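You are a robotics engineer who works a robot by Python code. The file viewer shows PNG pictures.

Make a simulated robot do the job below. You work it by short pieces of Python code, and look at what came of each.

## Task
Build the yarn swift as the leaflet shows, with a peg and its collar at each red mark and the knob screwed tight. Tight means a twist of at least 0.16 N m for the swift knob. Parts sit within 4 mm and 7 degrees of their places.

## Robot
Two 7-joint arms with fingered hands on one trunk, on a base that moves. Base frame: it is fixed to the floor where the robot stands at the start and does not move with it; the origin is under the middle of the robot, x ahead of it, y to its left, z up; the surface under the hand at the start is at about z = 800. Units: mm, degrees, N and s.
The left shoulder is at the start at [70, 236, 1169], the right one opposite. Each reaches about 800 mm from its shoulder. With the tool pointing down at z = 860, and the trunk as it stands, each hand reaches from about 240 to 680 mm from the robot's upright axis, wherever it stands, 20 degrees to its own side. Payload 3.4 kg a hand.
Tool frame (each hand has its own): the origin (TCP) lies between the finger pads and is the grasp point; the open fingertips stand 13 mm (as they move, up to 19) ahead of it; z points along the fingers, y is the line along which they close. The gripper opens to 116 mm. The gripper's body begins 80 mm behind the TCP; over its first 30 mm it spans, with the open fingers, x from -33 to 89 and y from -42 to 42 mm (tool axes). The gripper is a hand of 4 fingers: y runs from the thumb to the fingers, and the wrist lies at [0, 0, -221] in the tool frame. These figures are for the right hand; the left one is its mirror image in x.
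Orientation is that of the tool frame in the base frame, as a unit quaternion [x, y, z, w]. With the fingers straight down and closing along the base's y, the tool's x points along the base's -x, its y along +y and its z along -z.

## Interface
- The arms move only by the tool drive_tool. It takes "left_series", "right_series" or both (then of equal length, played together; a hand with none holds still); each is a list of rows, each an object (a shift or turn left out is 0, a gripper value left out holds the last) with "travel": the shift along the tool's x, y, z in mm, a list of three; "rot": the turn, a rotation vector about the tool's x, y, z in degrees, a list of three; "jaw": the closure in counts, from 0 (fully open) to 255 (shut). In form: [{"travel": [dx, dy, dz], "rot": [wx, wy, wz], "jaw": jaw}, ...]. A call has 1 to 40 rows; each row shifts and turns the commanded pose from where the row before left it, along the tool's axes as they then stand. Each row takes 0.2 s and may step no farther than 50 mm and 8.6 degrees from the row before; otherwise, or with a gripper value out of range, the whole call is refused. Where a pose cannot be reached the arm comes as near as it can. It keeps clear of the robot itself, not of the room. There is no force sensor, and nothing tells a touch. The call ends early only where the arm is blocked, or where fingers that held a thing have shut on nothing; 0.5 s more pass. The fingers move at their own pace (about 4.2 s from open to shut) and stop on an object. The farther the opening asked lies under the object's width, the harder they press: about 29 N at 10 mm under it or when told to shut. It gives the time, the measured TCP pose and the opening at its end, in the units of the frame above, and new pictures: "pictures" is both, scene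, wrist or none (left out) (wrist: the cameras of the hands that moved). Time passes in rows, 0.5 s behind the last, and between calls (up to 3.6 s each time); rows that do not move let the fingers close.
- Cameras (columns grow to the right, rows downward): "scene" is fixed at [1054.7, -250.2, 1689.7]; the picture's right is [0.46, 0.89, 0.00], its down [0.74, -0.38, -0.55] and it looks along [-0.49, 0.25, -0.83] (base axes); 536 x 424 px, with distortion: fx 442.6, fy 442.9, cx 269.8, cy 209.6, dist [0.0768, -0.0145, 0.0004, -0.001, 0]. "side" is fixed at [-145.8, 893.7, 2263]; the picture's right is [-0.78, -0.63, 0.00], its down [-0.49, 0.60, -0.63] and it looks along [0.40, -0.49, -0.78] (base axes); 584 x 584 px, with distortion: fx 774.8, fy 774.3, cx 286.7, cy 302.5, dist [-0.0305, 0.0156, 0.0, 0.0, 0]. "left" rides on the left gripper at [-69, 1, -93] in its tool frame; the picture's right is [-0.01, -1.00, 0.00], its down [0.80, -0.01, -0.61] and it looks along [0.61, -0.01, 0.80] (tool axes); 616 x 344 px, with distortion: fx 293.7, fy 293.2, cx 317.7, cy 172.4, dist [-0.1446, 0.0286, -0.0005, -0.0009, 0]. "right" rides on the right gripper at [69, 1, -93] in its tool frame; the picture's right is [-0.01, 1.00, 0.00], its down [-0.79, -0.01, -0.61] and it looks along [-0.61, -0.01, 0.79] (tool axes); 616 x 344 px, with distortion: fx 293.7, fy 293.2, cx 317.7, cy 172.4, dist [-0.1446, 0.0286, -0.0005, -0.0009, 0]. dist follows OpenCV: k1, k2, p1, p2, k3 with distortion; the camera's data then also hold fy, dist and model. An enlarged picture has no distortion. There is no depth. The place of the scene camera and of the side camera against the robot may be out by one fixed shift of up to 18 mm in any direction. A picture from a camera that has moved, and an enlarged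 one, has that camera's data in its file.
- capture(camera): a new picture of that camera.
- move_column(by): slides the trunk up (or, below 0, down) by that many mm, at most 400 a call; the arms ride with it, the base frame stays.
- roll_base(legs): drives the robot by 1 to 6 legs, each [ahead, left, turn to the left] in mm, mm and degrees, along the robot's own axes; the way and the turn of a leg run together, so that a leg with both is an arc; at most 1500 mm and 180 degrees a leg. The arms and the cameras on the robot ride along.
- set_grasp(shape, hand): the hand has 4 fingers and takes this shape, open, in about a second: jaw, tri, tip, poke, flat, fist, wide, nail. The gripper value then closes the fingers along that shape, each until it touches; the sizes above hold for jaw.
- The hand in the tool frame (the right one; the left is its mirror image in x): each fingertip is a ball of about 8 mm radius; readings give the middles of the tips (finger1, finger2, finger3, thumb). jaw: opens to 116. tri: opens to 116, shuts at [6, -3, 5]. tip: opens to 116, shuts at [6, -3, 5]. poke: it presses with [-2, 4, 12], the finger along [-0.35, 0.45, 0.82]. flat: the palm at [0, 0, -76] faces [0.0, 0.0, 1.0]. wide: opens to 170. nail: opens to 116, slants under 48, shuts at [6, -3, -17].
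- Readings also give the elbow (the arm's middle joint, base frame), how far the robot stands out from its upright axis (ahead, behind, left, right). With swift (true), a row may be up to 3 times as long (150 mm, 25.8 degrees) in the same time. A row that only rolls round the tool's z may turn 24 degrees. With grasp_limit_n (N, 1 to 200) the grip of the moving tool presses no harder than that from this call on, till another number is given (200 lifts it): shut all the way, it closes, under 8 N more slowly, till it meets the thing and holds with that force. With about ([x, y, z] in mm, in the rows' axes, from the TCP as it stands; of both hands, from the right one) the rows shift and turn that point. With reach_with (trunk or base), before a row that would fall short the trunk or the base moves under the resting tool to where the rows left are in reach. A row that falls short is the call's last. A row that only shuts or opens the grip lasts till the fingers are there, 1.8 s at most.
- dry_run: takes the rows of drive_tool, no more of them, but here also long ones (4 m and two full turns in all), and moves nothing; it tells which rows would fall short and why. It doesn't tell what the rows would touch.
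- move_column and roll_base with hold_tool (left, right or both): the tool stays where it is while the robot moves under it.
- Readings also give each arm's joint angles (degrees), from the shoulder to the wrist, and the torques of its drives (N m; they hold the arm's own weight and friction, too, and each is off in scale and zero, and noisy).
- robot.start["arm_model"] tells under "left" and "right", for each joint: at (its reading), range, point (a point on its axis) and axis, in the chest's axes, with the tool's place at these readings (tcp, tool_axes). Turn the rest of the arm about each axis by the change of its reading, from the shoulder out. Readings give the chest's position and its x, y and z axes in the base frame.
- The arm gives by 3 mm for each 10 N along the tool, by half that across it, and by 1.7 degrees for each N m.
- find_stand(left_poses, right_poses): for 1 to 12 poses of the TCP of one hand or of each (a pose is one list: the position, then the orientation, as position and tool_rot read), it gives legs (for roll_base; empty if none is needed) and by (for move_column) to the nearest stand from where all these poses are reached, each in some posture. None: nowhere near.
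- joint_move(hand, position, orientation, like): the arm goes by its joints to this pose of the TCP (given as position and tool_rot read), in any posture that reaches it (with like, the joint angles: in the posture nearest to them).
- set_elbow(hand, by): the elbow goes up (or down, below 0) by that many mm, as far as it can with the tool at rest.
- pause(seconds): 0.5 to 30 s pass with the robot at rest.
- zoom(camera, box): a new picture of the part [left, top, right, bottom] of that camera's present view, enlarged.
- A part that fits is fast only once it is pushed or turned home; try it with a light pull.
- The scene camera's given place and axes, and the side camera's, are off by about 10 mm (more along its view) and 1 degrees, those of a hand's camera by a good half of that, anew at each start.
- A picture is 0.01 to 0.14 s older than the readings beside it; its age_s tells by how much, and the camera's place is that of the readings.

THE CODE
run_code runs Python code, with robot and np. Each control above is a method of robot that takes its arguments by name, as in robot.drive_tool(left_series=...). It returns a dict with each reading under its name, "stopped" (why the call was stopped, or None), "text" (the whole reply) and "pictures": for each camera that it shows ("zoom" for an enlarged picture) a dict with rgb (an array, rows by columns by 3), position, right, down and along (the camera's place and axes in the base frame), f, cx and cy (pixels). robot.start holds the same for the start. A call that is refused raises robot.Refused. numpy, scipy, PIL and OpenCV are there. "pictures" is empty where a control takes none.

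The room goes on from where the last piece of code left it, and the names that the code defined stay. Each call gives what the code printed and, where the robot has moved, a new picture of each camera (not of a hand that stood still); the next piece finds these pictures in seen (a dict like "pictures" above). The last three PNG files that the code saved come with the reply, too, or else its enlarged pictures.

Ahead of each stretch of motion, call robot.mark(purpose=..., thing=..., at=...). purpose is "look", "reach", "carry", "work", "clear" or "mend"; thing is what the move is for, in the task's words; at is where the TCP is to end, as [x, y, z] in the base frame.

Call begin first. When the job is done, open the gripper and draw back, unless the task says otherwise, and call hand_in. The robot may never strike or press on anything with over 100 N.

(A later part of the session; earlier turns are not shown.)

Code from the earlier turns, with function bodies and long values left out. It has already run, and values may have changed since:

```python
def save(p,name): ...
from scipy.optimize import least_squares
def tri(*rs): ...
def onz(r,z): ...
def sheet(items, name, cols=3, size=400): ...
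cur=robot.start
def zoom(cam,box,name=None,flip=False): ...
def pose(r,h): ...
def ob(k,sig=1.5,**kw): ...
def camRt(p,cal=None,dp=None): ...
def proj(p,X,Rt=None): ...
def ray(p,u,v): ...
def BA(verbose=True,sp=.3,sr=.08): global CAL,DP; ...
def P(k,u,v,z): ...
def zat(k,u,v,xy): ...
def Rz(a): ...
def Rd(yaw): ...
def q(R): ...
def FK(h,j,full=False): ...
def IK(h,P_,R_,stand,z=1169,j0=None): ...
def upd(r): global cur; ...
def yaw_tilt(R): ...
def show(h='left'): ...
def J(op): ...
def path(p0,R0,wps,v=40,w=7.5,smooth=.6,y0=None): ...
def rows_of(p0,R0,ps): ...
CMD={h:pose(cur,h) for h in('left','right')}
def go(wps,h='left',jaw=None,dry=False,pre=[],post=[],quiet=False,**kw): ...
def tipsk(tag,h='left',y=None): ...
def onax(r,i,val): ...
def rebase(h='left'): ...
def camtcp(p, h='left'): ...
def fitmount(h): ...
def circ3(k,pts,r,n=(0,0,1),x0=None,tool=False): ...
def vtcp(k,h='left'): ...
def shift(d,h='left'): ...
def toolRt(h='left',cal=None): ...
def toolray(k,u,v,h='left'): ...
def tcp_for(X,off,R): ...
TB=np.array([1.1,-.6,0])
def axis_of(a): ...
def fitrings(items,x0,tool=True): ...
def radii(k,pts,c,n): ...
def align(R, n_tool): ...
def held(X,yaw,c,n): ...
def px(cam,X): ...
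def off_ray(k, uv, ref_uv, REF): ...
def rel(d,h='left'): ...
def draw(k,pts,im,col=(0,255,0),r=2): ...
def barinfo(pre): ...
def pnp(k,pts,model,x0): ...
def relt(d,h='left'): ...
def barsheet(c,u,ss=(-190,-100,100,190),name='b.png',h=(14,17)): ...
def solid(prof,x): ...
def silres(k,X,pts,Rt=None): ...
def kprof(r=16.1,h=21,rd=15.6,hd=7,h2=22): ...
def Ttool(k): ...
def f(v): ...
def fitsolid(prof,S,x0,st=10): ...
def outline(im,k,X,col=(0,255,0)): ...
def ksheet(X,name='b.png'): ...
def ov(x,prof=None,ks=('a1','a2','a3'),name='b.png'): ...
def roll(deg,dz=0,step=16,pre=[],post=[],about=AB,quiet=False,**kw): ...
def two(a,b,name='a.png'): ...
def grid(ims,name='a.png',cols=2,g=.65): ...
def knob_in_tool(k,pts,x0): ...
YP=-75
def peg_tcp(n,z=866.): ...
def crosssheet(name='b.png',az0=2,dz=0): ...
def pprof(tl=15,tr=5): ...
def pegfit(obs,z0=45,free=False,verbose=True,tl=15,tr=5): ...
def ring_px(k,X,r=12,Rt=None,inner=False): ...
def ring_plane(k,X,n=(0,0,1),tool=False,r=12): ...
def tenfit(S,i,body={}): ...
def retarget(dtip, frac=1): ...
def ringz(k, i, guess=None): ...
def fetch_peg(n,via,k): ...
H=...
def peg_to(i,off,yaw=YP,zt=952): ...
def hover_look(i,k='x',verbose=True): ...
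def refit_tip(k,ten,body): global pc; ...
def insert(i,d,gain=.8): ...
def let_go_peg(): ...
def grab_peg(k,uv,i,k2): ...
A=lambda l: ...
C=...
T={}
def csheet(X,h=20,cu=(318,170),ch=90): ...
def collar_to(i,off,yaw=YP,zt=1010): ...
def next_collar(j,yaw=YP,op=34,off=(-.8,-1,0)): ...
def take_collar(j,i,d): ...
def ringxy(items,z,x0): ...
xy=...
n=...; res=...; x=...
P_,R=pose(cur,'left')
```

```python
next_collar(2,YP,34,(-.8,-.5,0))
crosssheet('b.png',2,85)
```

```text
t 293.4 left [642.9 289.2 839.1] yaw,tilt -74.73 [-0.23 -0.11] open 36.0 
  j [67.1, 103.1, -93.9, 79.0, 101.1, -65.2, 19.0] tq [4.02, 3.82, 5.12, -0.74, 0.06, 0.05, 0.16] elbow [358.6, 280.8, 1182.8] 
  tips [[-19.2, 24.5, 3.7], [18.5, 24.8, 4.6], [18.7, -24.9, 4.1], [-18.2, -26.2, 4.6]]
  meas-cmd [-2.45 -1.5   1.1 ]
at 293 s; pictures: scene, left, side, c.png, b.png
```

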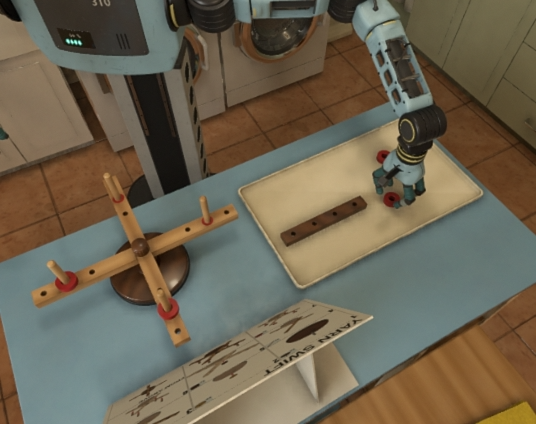

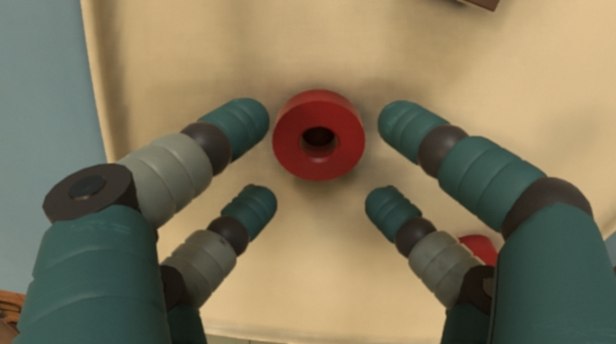

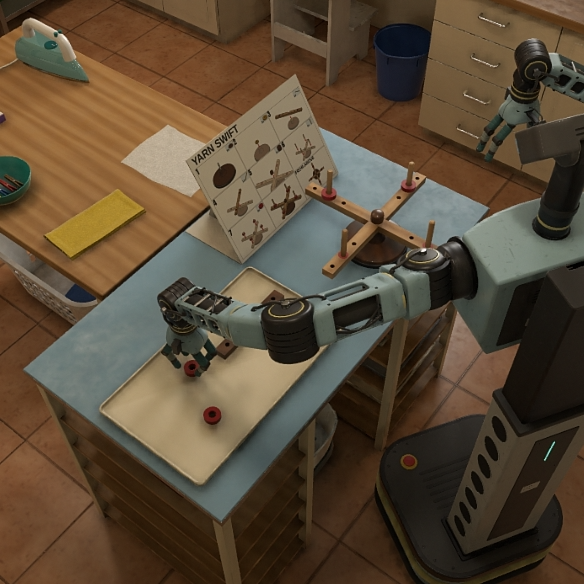

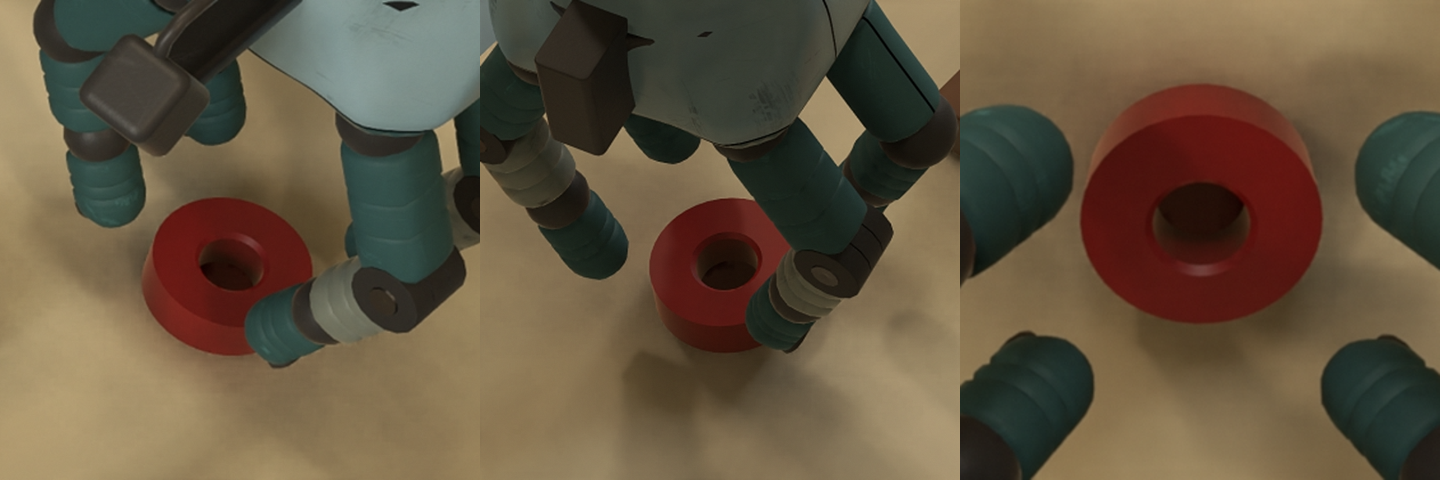

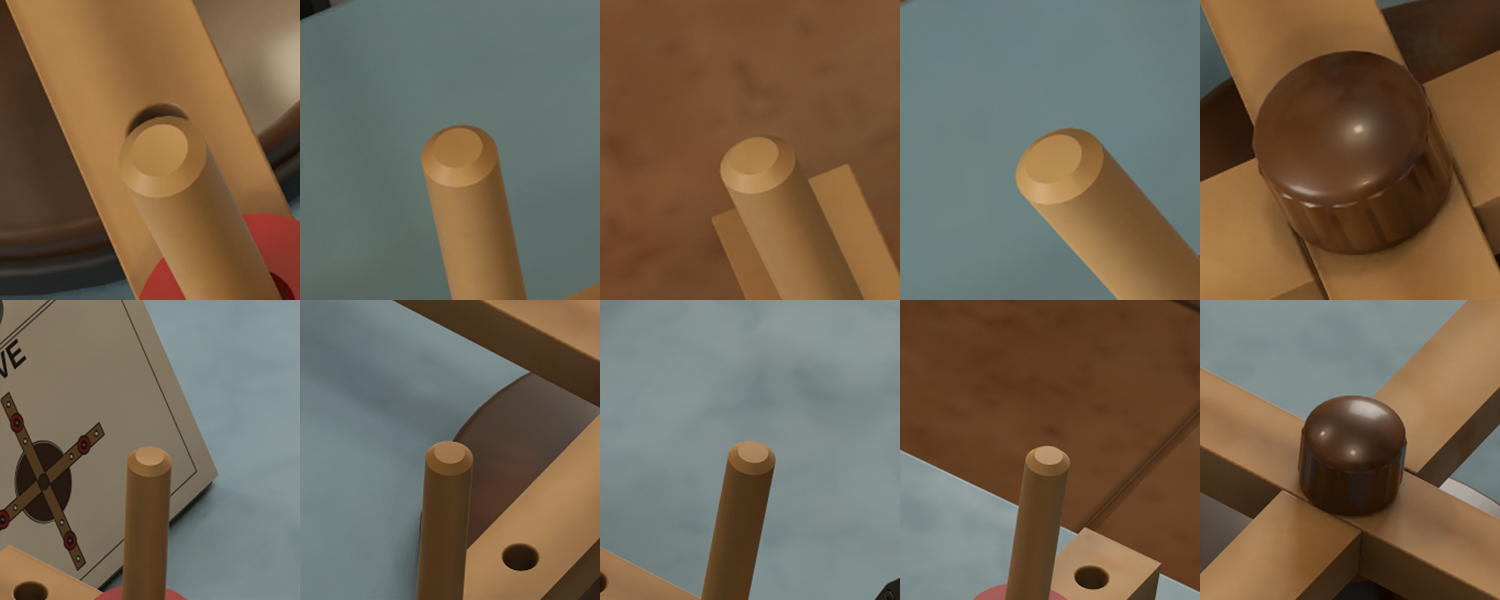

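```python
T[2]=tri(ray('e2',755,155.5),ray('f2',752.5,451))[0]; print(T[2])
x,n,res=fitrings([('a3',[(1201,115),(1080,217),(1323,217),(1201,323),(1119,141),(1284,141),(1114,292),(1289,292)],19,0),('a3',[(1145,225),(1258,225),(1201,276)],8.84,0)],[0,0,21,0,0])
P_,R=pose(cur,'left'); d=R@(x[:3]-TB); print(x[:3]-TB,n,res,d,'by reading',C[2]-P_)
assert np.linalg.norm(d[:2])<3 and -23<d[2]<-19.5
take_collar(2,2,[d[0]*.8,d[1]*.6,d[2]+2.3])
```

```text
[ 409.44 -290.25  971.96]
[-0.22  0.89 21.19] [-0.01 -0.01  1.  ] [-0.08 -0.07 -0.08 -0.11  0.12  0.11  0.02  0.02 -0.01  0.    0.16] [  0.95  -0.06 -21.18] by reading [  1.65   1.   -22.6 ]
t 296.5 left [643.9 289.9 817.5] yaw,tilt -74.63 [-0.16 -0.02] open 15.2 
  j [65.8, 101.1, -96.4, 77.1, 102.5, -61.8, 18.3] tq [3.61, 3.72, 4.68, -0.58, -0.06, 0.16, 0.16] elbow [368.8, 278.5, 1180.6] 
  tips [[-19.8, 15.3, 4.4], [18.6, 14.1, 3.8], [18.6, -13.9, 4.2], [-19.8, -12.8, 4.3]]
  meas-cmd [-2.21 -0.76 -1.62]
t 298.4 left [644.  290.7 850.4] yaw,tilt -74.63 [-0.16 -0.02] open 14.3 
  j [66.8, 104.0, -91.7, 79.5, 100.8, -67.1, 18.9] tq [3.73, 3.66, 5.44, -0.51, 0.02, -0.02, 0.16] elbow [358.8, 280.9, 1185.4] 
  tips [[-18.7, 15.6, 4.0], [18.6, 14.1, 3.8], [18.6, -13.9, 4.2], [-19.8, -12.8, 4.3]]
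  meas-cmd [-2.11  0.04 -0.72]
at 298 s; pictures: scene, left, side, c.png
```

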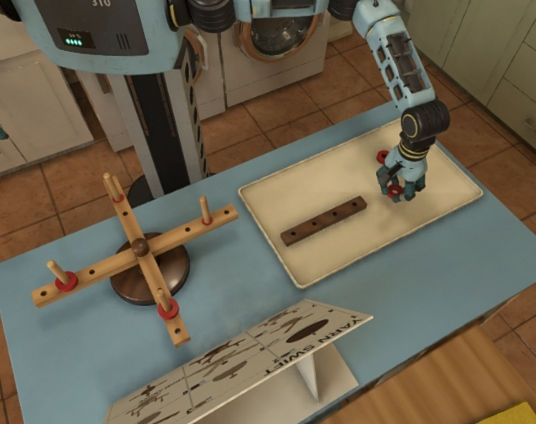

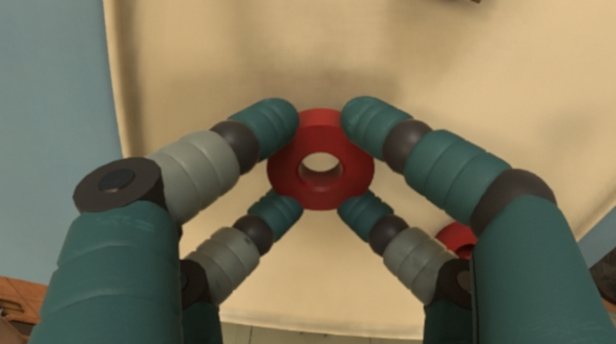

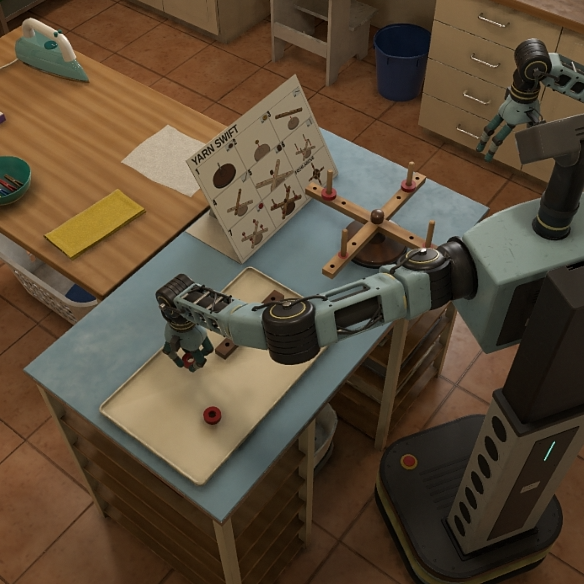

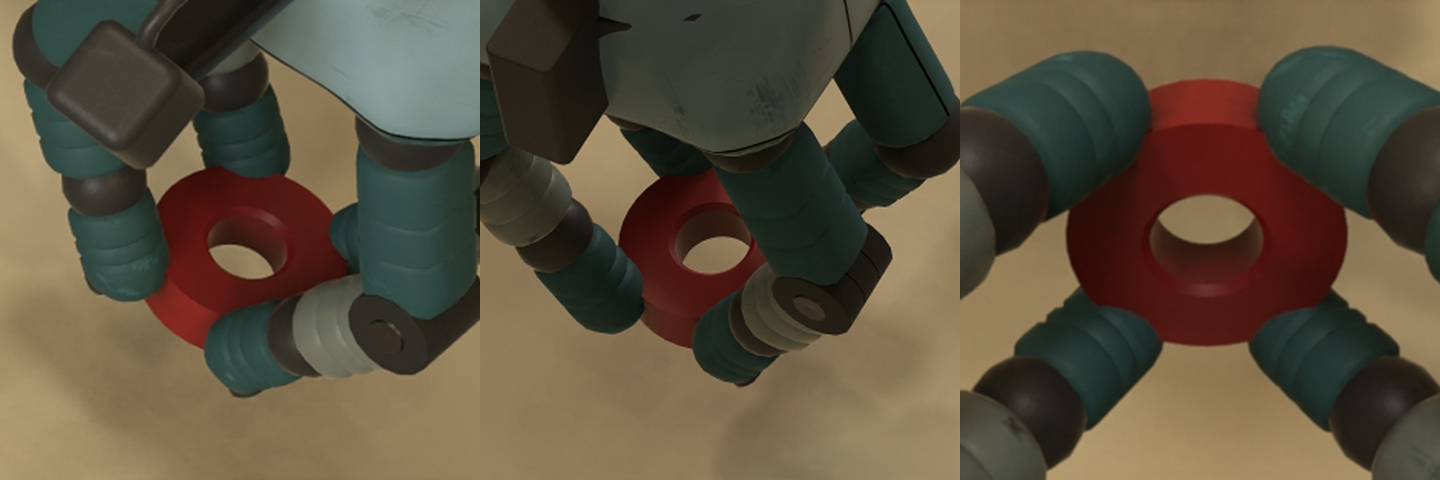

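```python
x,n,res=fitrings([('a3',[(1207,122),(1066,235),(1348,234),(1207,346),(1168,341),(1245,341),(1076,279),(1338,279)],19,0),('a3',[(1141,242),(1273,242),(1207,297)],8.84,0)],[0,0,3,0,0])
print(x[:3]-TB,n,res); cc=x[:3]-TB+[0,0,12]
go(collar_to(2,[0,-.6,0]),smooth=1,post=[{}])
csheet(T[2]+[0,0,8],18,(322,152),75)
```

```text
[-0.93  0.43  1.32] [-0.03 -0.01  1.  ] [ 0.11 -0.13 -0.15  0.04 -0.12 -0.14  0.1   0.12  0.04  0.05  0.23]
t 303.7 left [ 407.9 -290.5  990.6] yaw,tilt -74.63 [-0.16 -0.02] open 15.2 
  j [86.7, 27.8, -78.8, 116.2, 91.3, -99.8, 134.0] tq [14.12, -0.31, 5.81, 0.42, -0.07, -0.01, 0.15] elbow [520.1, -11.0, 1159.5] 
  tips [[-18.8, 16.1, 4.3], [18.2, 14.7, 4.1], [19.1, -13.1, 4.5], [-19.0, -12.5, 4.4]]
  meas-cmd [-0.89 -1.63 -0.68]
at 304 s; pictures: scene, left, side, c.png
```

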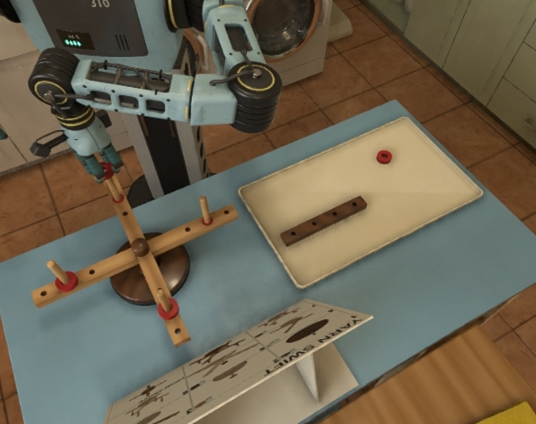

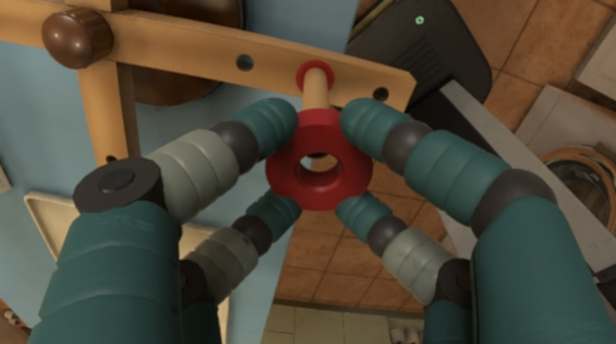

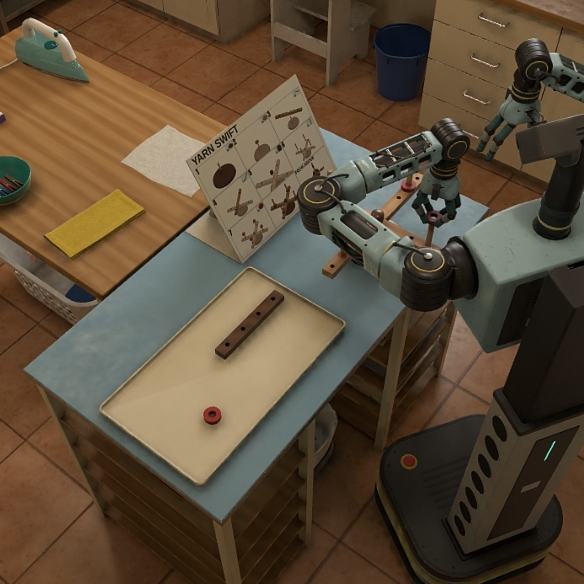

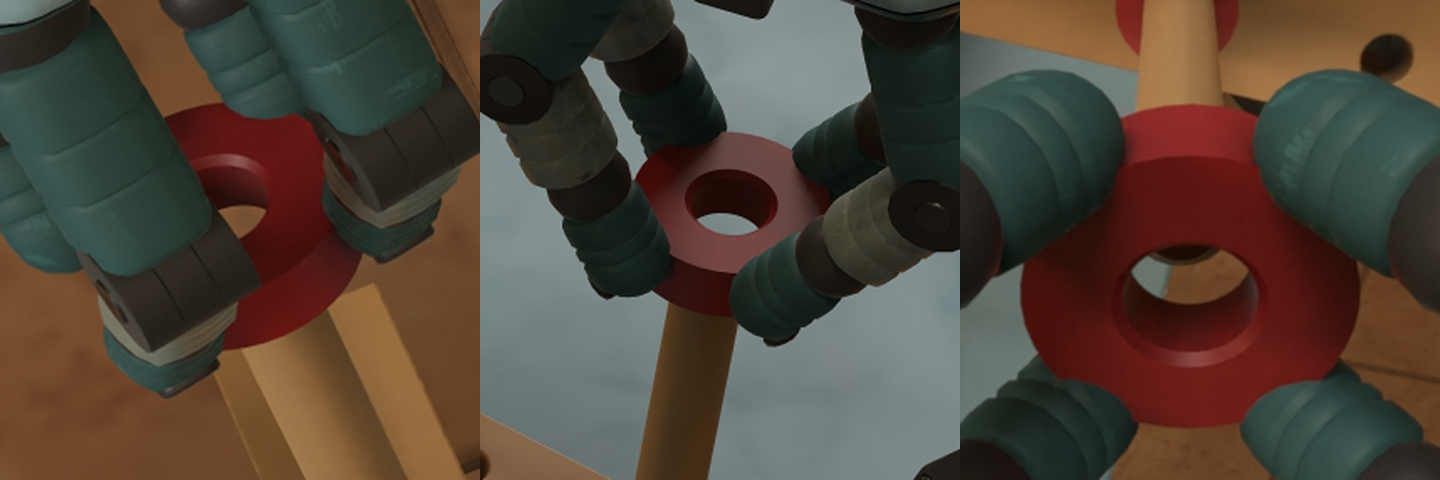

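```python
x,n,res=fitrings([('a1',[(196,158),(228,153),(262,166),(276,194),(266,224)],8.84,0),('a1',[(170,116),(195,106),(220,102),(318,243),(290,270),(262,285)],19,0),('a2',[(685,202),(731,169),(778,203),(731,236)],8.84,0),('a2',[(730,131),(765,137),(790,150),(640,170),(675,257),(730,273)],19,0)],[*(T[2]+[0,0,18]),0,0],tool=False)
print(x,n,res); print('peg top - collar bottom',T[2]-(x[:3]-12*n))
x,n,res=fitrings([('a3',[(1191,156),(1021,292),(1360,292),(1190,428),(1135,420),(1240,421),(1032,345),(1349,343)],19,0),('a3',[(1110,301),(1270,301),(1190,367)],8.84,0)],[0,0,3,0,0])
print(x[:3]-TB,n,res)
P_,R=pose(cur,'left'); print('by reading',T[2]-(P_+R@(x[:3]-TB+[0,0,12])))
```

```text
[ 408.51 -291.37  989.26   -1.24    0.41] [0.01 0.02 1.  ] [ 0.16  0.14 -0.06  0.19  0.84 -0.28  0.1   0.04 -0.3   0.01 -0.04 -0.09  0.04  0.17  0.2   0.13  0.24 -0.21 -0.26 -0.21 -0.14]
peg top - collar bottom [ 1.01  1.37 -5.31]
[-0.71  0.98  1.58] [-0.01 -0.01  1.  ] [ 0.04 -0.17 -0.11  0.07 -0.08 -0.09  0.09  0.09  0.14  0.09  0.07]
by reading [ 0.4   0.71 -5.06]
at 304 s; pictures: none, as the robot has not moved
```

```python
go([rel([.8,1,-2.5]),rel([.8,1,-19])],v=4)
csheet(T[2]+[0,0,-4],18,(322,152),75)
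```

```text
t 306.7 left [ 409.  -287.7  972.3] yaw,tilt -74.63 [-0.16 -0.02] open 15.5 
  j [84.7, 28.7, -80.5, 117.1, 88.7, -98.1, 133.7] tq [13.77, -0.46, 5.94, 1.36, -0.02, 0.01, 0.18] elbow [523.9, -8.0, 1149.6] 
  tips [[-18.8, 16.1, 4.3], [18.2, 14.7, 4.1], [19.1, -13.1, 4.5], [-19.0, -12.5, 4.4]]
  meas-cmd [-0.59  0.17  0.02]
at 307 s; pictures: scene, left, side, c.png
```

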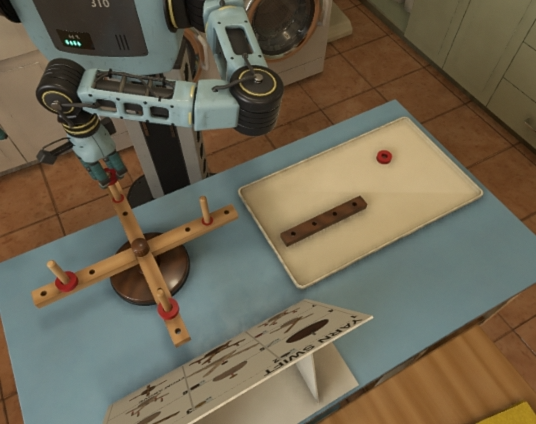

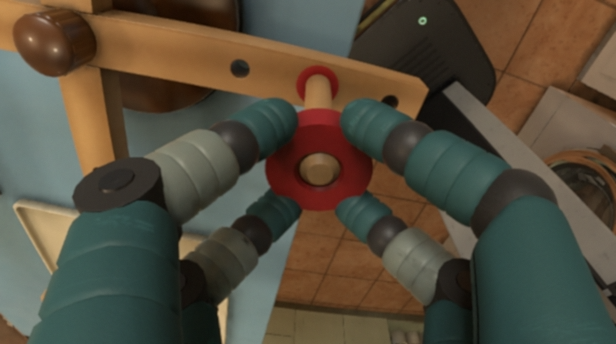

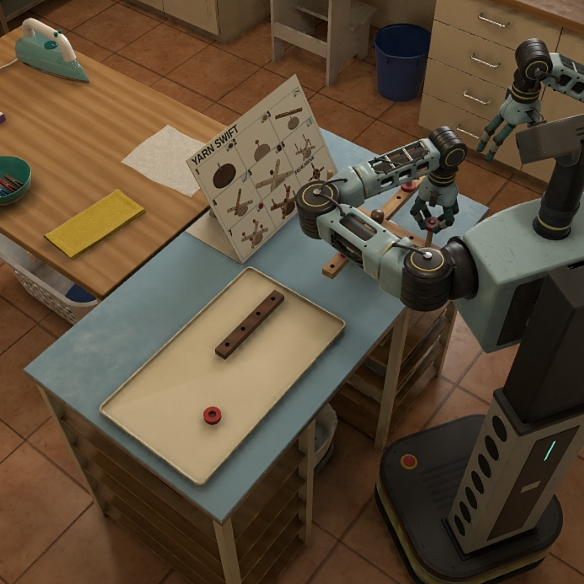

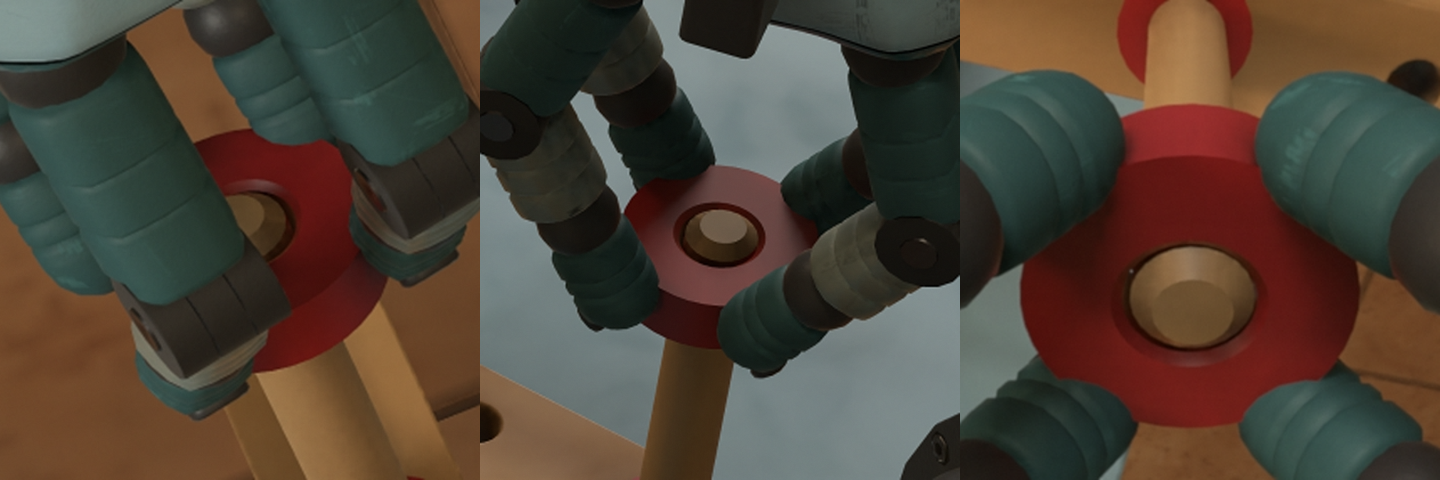

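```python
go([rel([0,0,-60])+(15,),rel([0,0,-69.2])+(5,)])
csheet(H[2]+[0,0,10],18,(322,172),110)
```

```text
t 309.0 left [ 409.  -289.2  901.7] yaw,tilt -74.63 [-0.16 -0.02] open 15.6 
  j [77.9, 29.3, -86.9, 116.5, 79.0, -92.0, 132.4] tq [13.82, 0.04, 6.04, 1.71, 0.02, 0.04, 0.15] elbow [518.8, -2.8, 1118.9] 
  tips [[-18.8, 16.1, 4.3], [18.2, 14.7, 4.1], [19.1, -13.1, 4.5], [-19.0, -12.5, 4.4]]
  meas-cmd [-0.59 -1.33 -1.38]
at 309 s; pictures: scene, left, side, c.png
```

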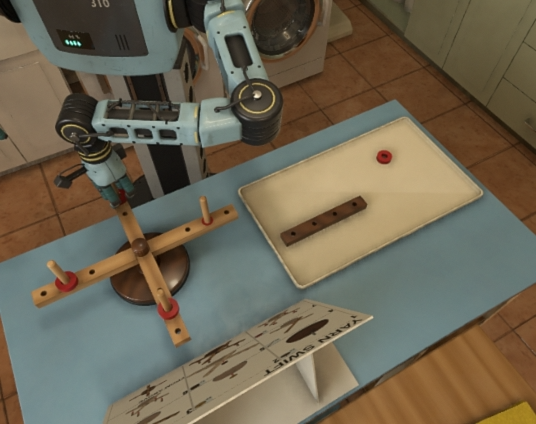

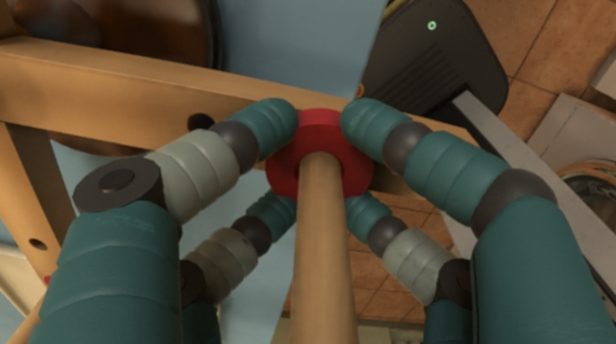

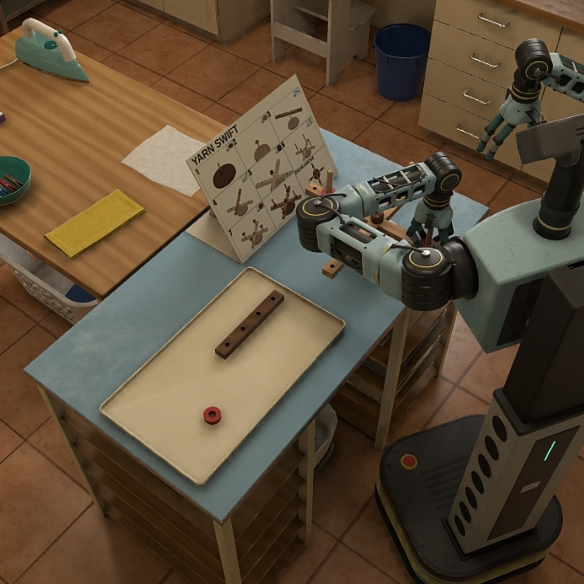

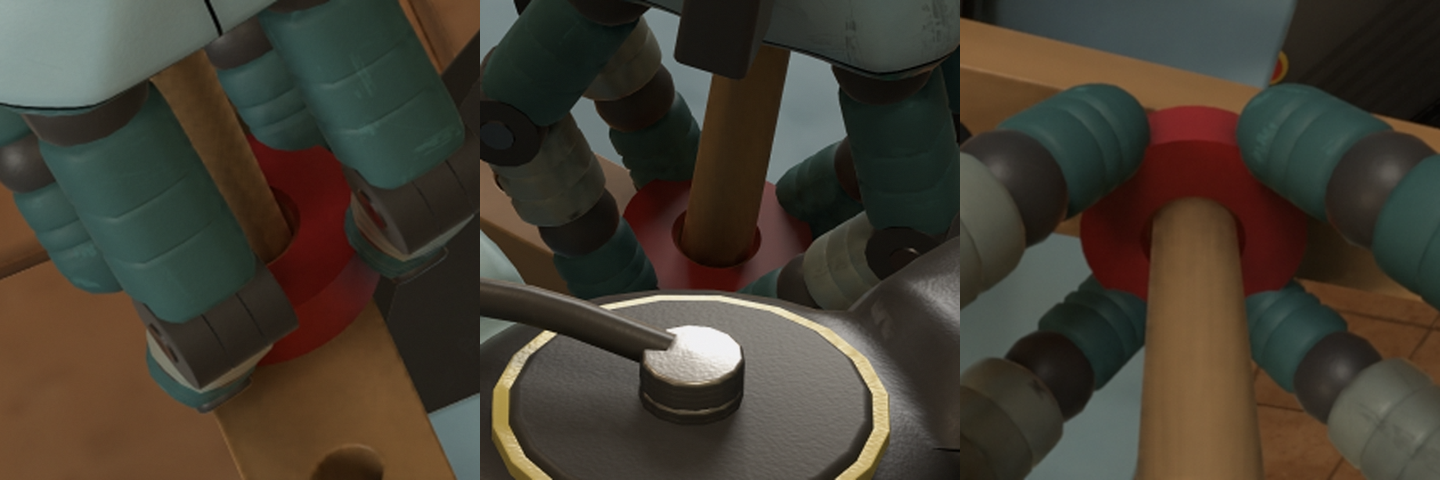

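```python
next_collar(1,YP,34,(-1.5,-.8,0))
crosssheet('b.png',2,85)
```

```text
t 313.8 left [ 446.2  -93.  1006.9] yaw,tilt -74.73 [-0.25  0.05] open 35.5 
  j [82.4, 76.9, -67.8, 144.2, 101.1, -99.8, 113.6] tq [7.29, -0.09, 3.99, -0.49, 0.02, 0.03, 0.2] elbow [459.1, 210.6, 1174.6] 
  tips [[-19.4, 24.1, 5.5], [18.3, 25.2, 5.1], [18.8, -24.8, 4.2], [-18.8, -25.0, 3.2]]
  meas-cmd [ -82.2 -444.7  168.9]
at 314 s; pictures: scene, left, side, c.png, b.png
```

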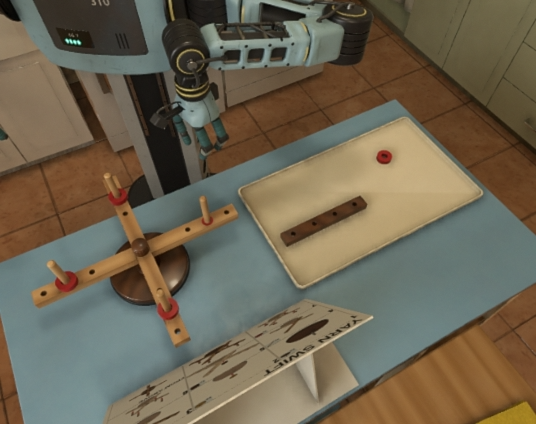

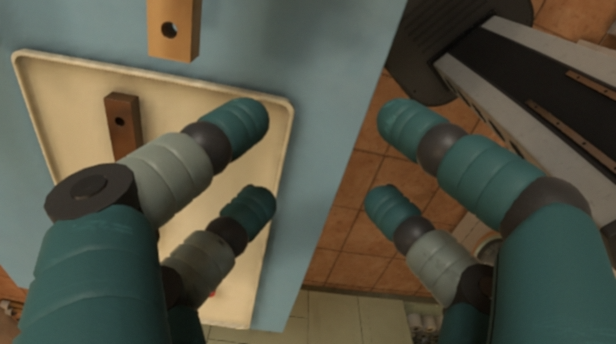

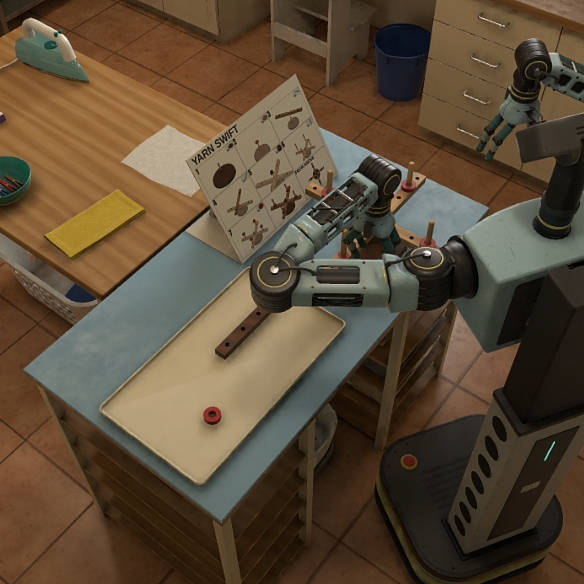

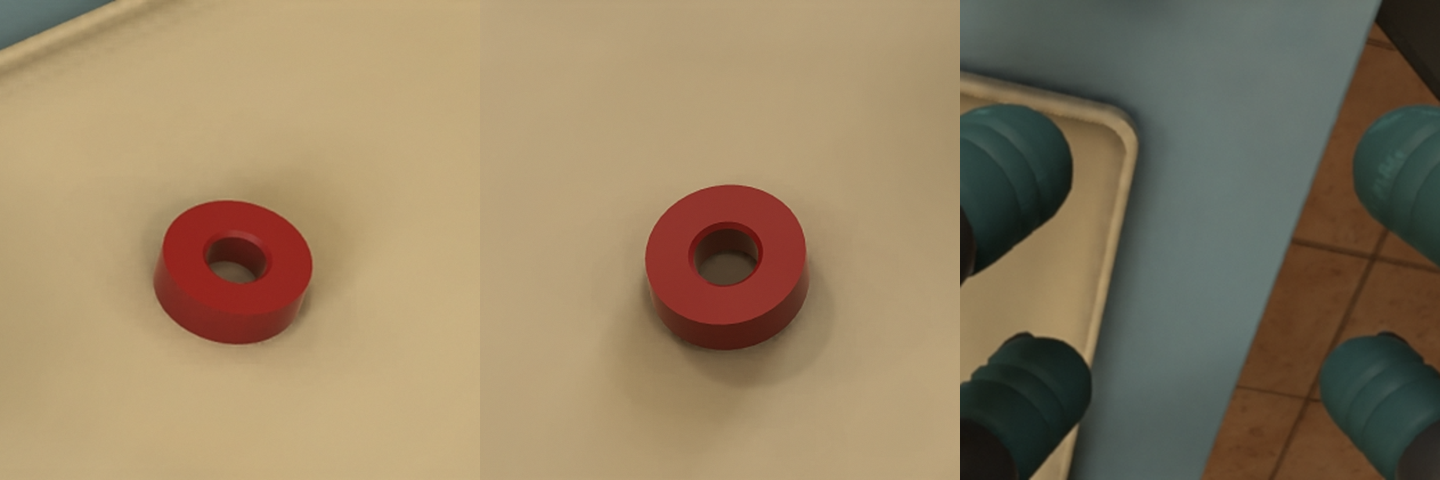

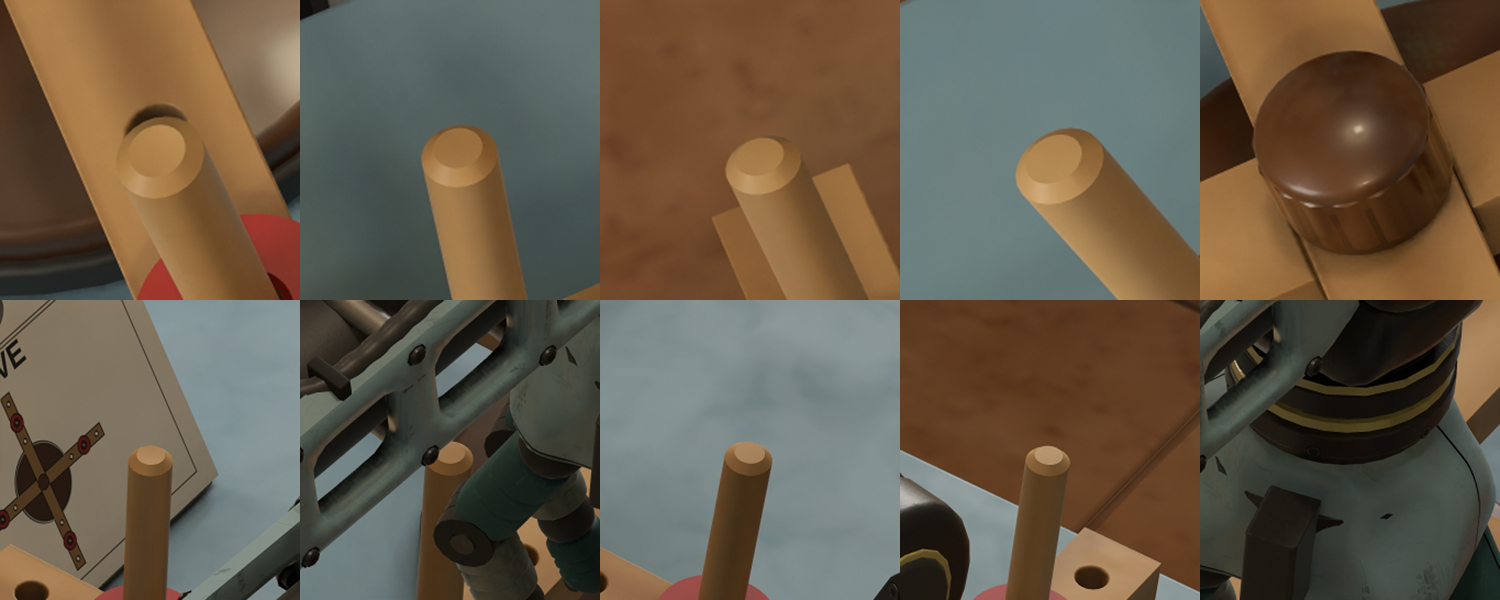

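```python
print(cur['text'][:900])
CMD['left']=pose(cur,'left')
q=C[1]-np.array([-1.5,-.8,0])
W_=[([475,-55,1000],YP),([515,20,970],YP),([q[0],q[1]-25,885],YP),([*q[:2],860],YP,25),([*q[:2],841],YP,12)]
go(W_,smooth=1,dry=True)
```

```text
time_s: 313.8
left_position: [446.2, -93.0, 1006.9]
left_tool_rot: [0.607, 0.795, -0.002, 0.001]
left_opening: 35.5
left_shape: jaw
left_fingertips: [[-19.4, 24.1, 5.5], [18.3, 25.2, 5.1], [18.8, -24.8, 4.2], [-18.8, -25.0, 3.2]]
left_joint angles: [82.4, 76.9, -67.8, 144.2, 101.1, -99.8, 113.6]
left_joint torques: [7.29, -0.09, 3.99, -0.49, 0.02, 0.03, 0.2]
left_elbow: [459.1, 210.6, 1174.6]
left hand out of reach, approached as far as the arm can: row 7 (row 7: joint 4 at its end (1 is at the shoulder); short by 29.0 mm and 0.0 degrees)
right_position: [348.1, -483.8, 1104.5]
right_tool_rot: [0.262, 0.965, 0.0, -0.002]
right_opening: 116.0
right_shape: jaw
right_fingertips: [[19.6, 66.1, 5.2], [-19.1, 65.9, 4.6], [-18.7, -65.5, 4.8], [18.3, -66.6, 5.0]]
right_joint angles: [92.4, 42.9, -64.3, 109.5, -78.4, 115.0, 159.6]
right_joint torques: [12.31, -0.31, 5.51, -0.71, 0.08, 0.04, 0.05]
17 every row is in reach
left fingertips at the last pose, as now bent (base frame): [[558.0, 343.0, 838.0], [549.0, 380.0, 838.0], [500.0, 367.0, 838.0], [510.0, 330.0, 839.0]]
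at 314 s; pictures: scene, side
```

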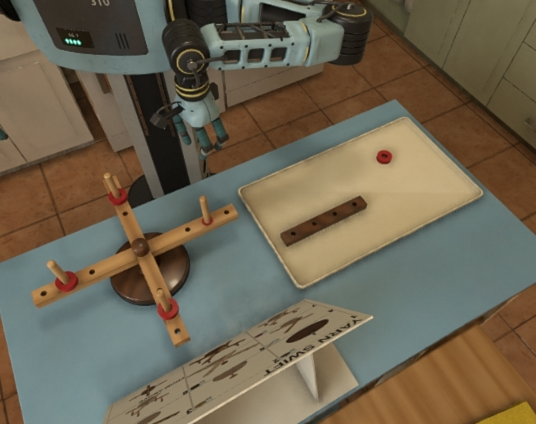

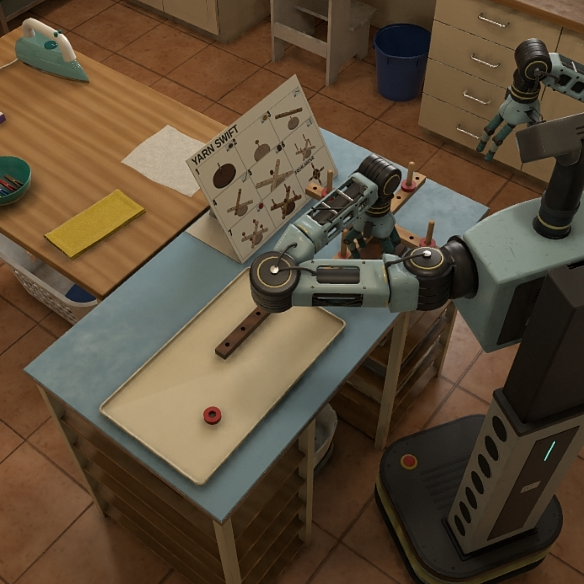

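```python
CMD['left']=(CMD['left'][0]+[.8,3.4,1.7],CMD['left'][1])
W_[-1]=([*q[:2],839],YP,12)
robot.mark(purpose='reach',thing='collar',at=[*C[1][:2],819])
go(W_,smooth=1,post=[{}])
csheet(C[1]+[0,0,8],24,(318,150),90)
crosssheet('b.png',2,85)
```

```text
t 318.4 left [527.7 351.3 837.2] yaw,tilt -75.21 [0.53 0.31] open 35.5 
  j [78.0, 125.3, -106.1, 93.4, 95.5, -63.9, 11.0] tq [-2.52, 1.97, 5.58, 0.0, -0.06, 0.04, 0.19] elbow [256.7, 303.7, 1193.0] 
  tips [[-19.4, 24.1, 5.5], [18.3, 25.2, 5.1], [18.8, -24.8, 4.2], [-18.8, -25.0, 3.2]]
  meas-cmd [-0.7 -0.4 -1.8]
at 318 s; pictures: scene, left, side, c.png, b.png
```

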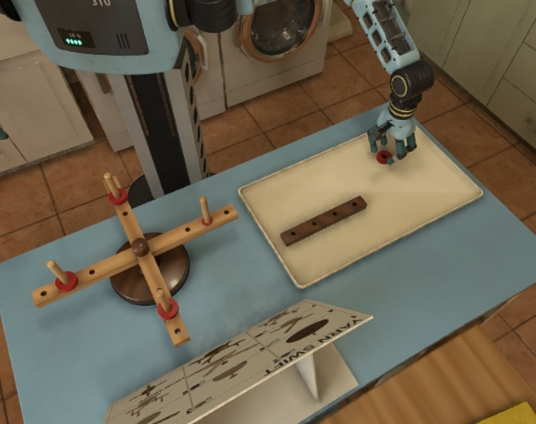

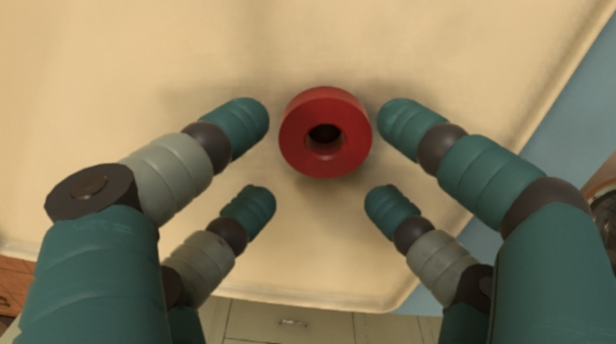

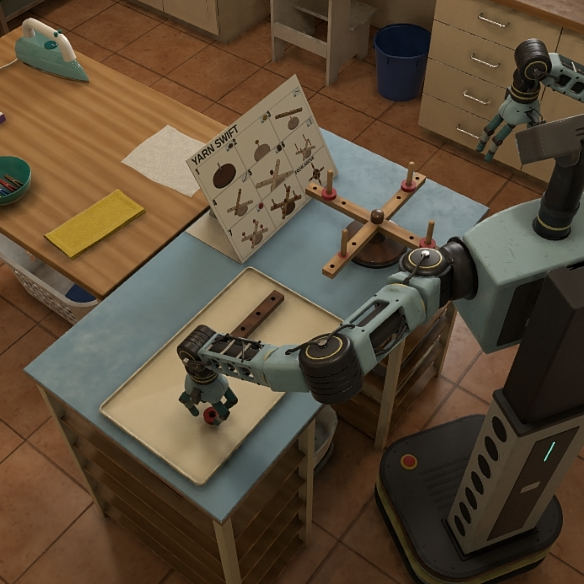

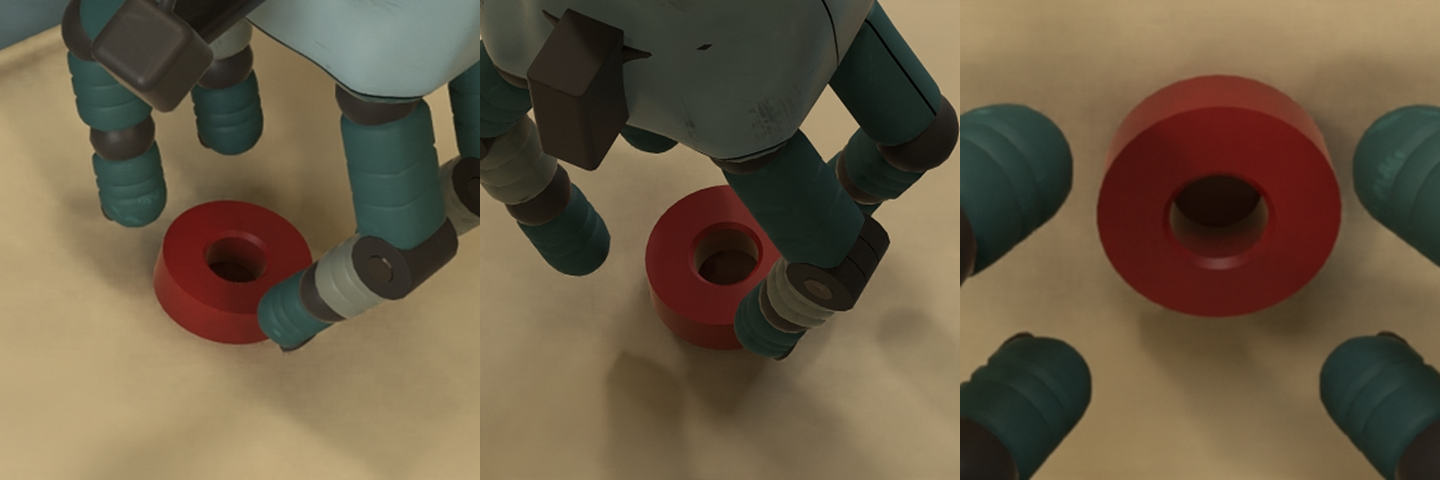

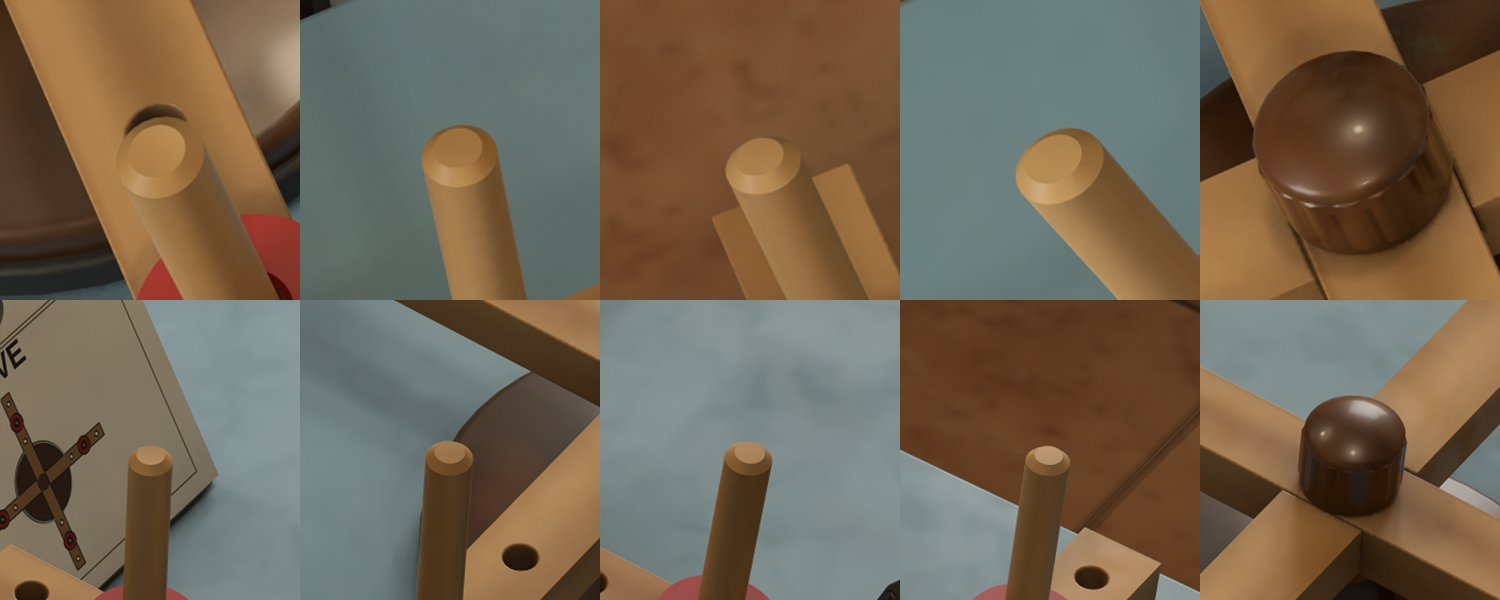

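```python
x,n,res=fitrings([('a3',[(1219,106),(1097,210),(1341,210),(1219,317),(1136,132),(1302,132),(1131,286),(1308,286)],19,0),('a3',[(1162,218),(1276,218),(1219,269)],8.84,0)],[0,0,21,0,0])
P_,R=pose(cur,'left'); d=R@(x[:3]-TB); print(x[:3]-TB,n,res,d,'by reading',C[1]-P_)
assert np.linalg.norm(d[:2])<3.5 and -23<d[2]<-19.5
take_collar(1,1,[d[0]*.7,d[1]*.6,d[2]+2.6])
```

```text
[-1.58 -1.76 21.16] [-0.   -0.04  1.  ] [-0.11 -0.09 -0.17 -0.16  0.14  0.12  0.11  0.12 -0.03  0.05  0.07] [ -1.41  -1.78 -21.17] by reading [ -0.8  -0.4 -20.7]
t 321.4 left [527.8 351.8 819.5] yaw,tilt -75.21 [0.53 0.31] open 16.4 
  j [78.5, 123.6, -109.6, 92.1, 95.6, -60.8, 11.2] tq [-2.07, 1.53, 5.26, -0.26, 0.0, -0.05, 0.16] elbow [263.5, 304.4, 1188.4] 
  tips [[-18.7, 16.1, 4.5], [18.4, 15.3, 4.7], [18.6, -13.8, 4.5], [-19.3, -14.2, 3.9]]
  meas-cmd [ 0.39  1.17 -0.93]
t 323.0 left [526.9 349.3 850.4] yaw,tilt -75.21 [0.53 0.31] open 16.4 
  j [77.8, 126.9, -103.5, 95.2, 95.2, -66.4, 11.5] tq [-2.68, 1.75, 5.63, -0.03, -0.01, -0.04, 0.12] elbow [249.1, 302.8, 1192.4] 
  tips [[-18.7, 16.1, 4.5], [18.4, 15.3, 4.7], [18.6, -13.8, 4.5], [-19.3, -14.2, 3.9]]
  meas-cmd [-0.51 -1.33 -2.03]
at 323 s; pictures: scene, left, side, c.png
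```

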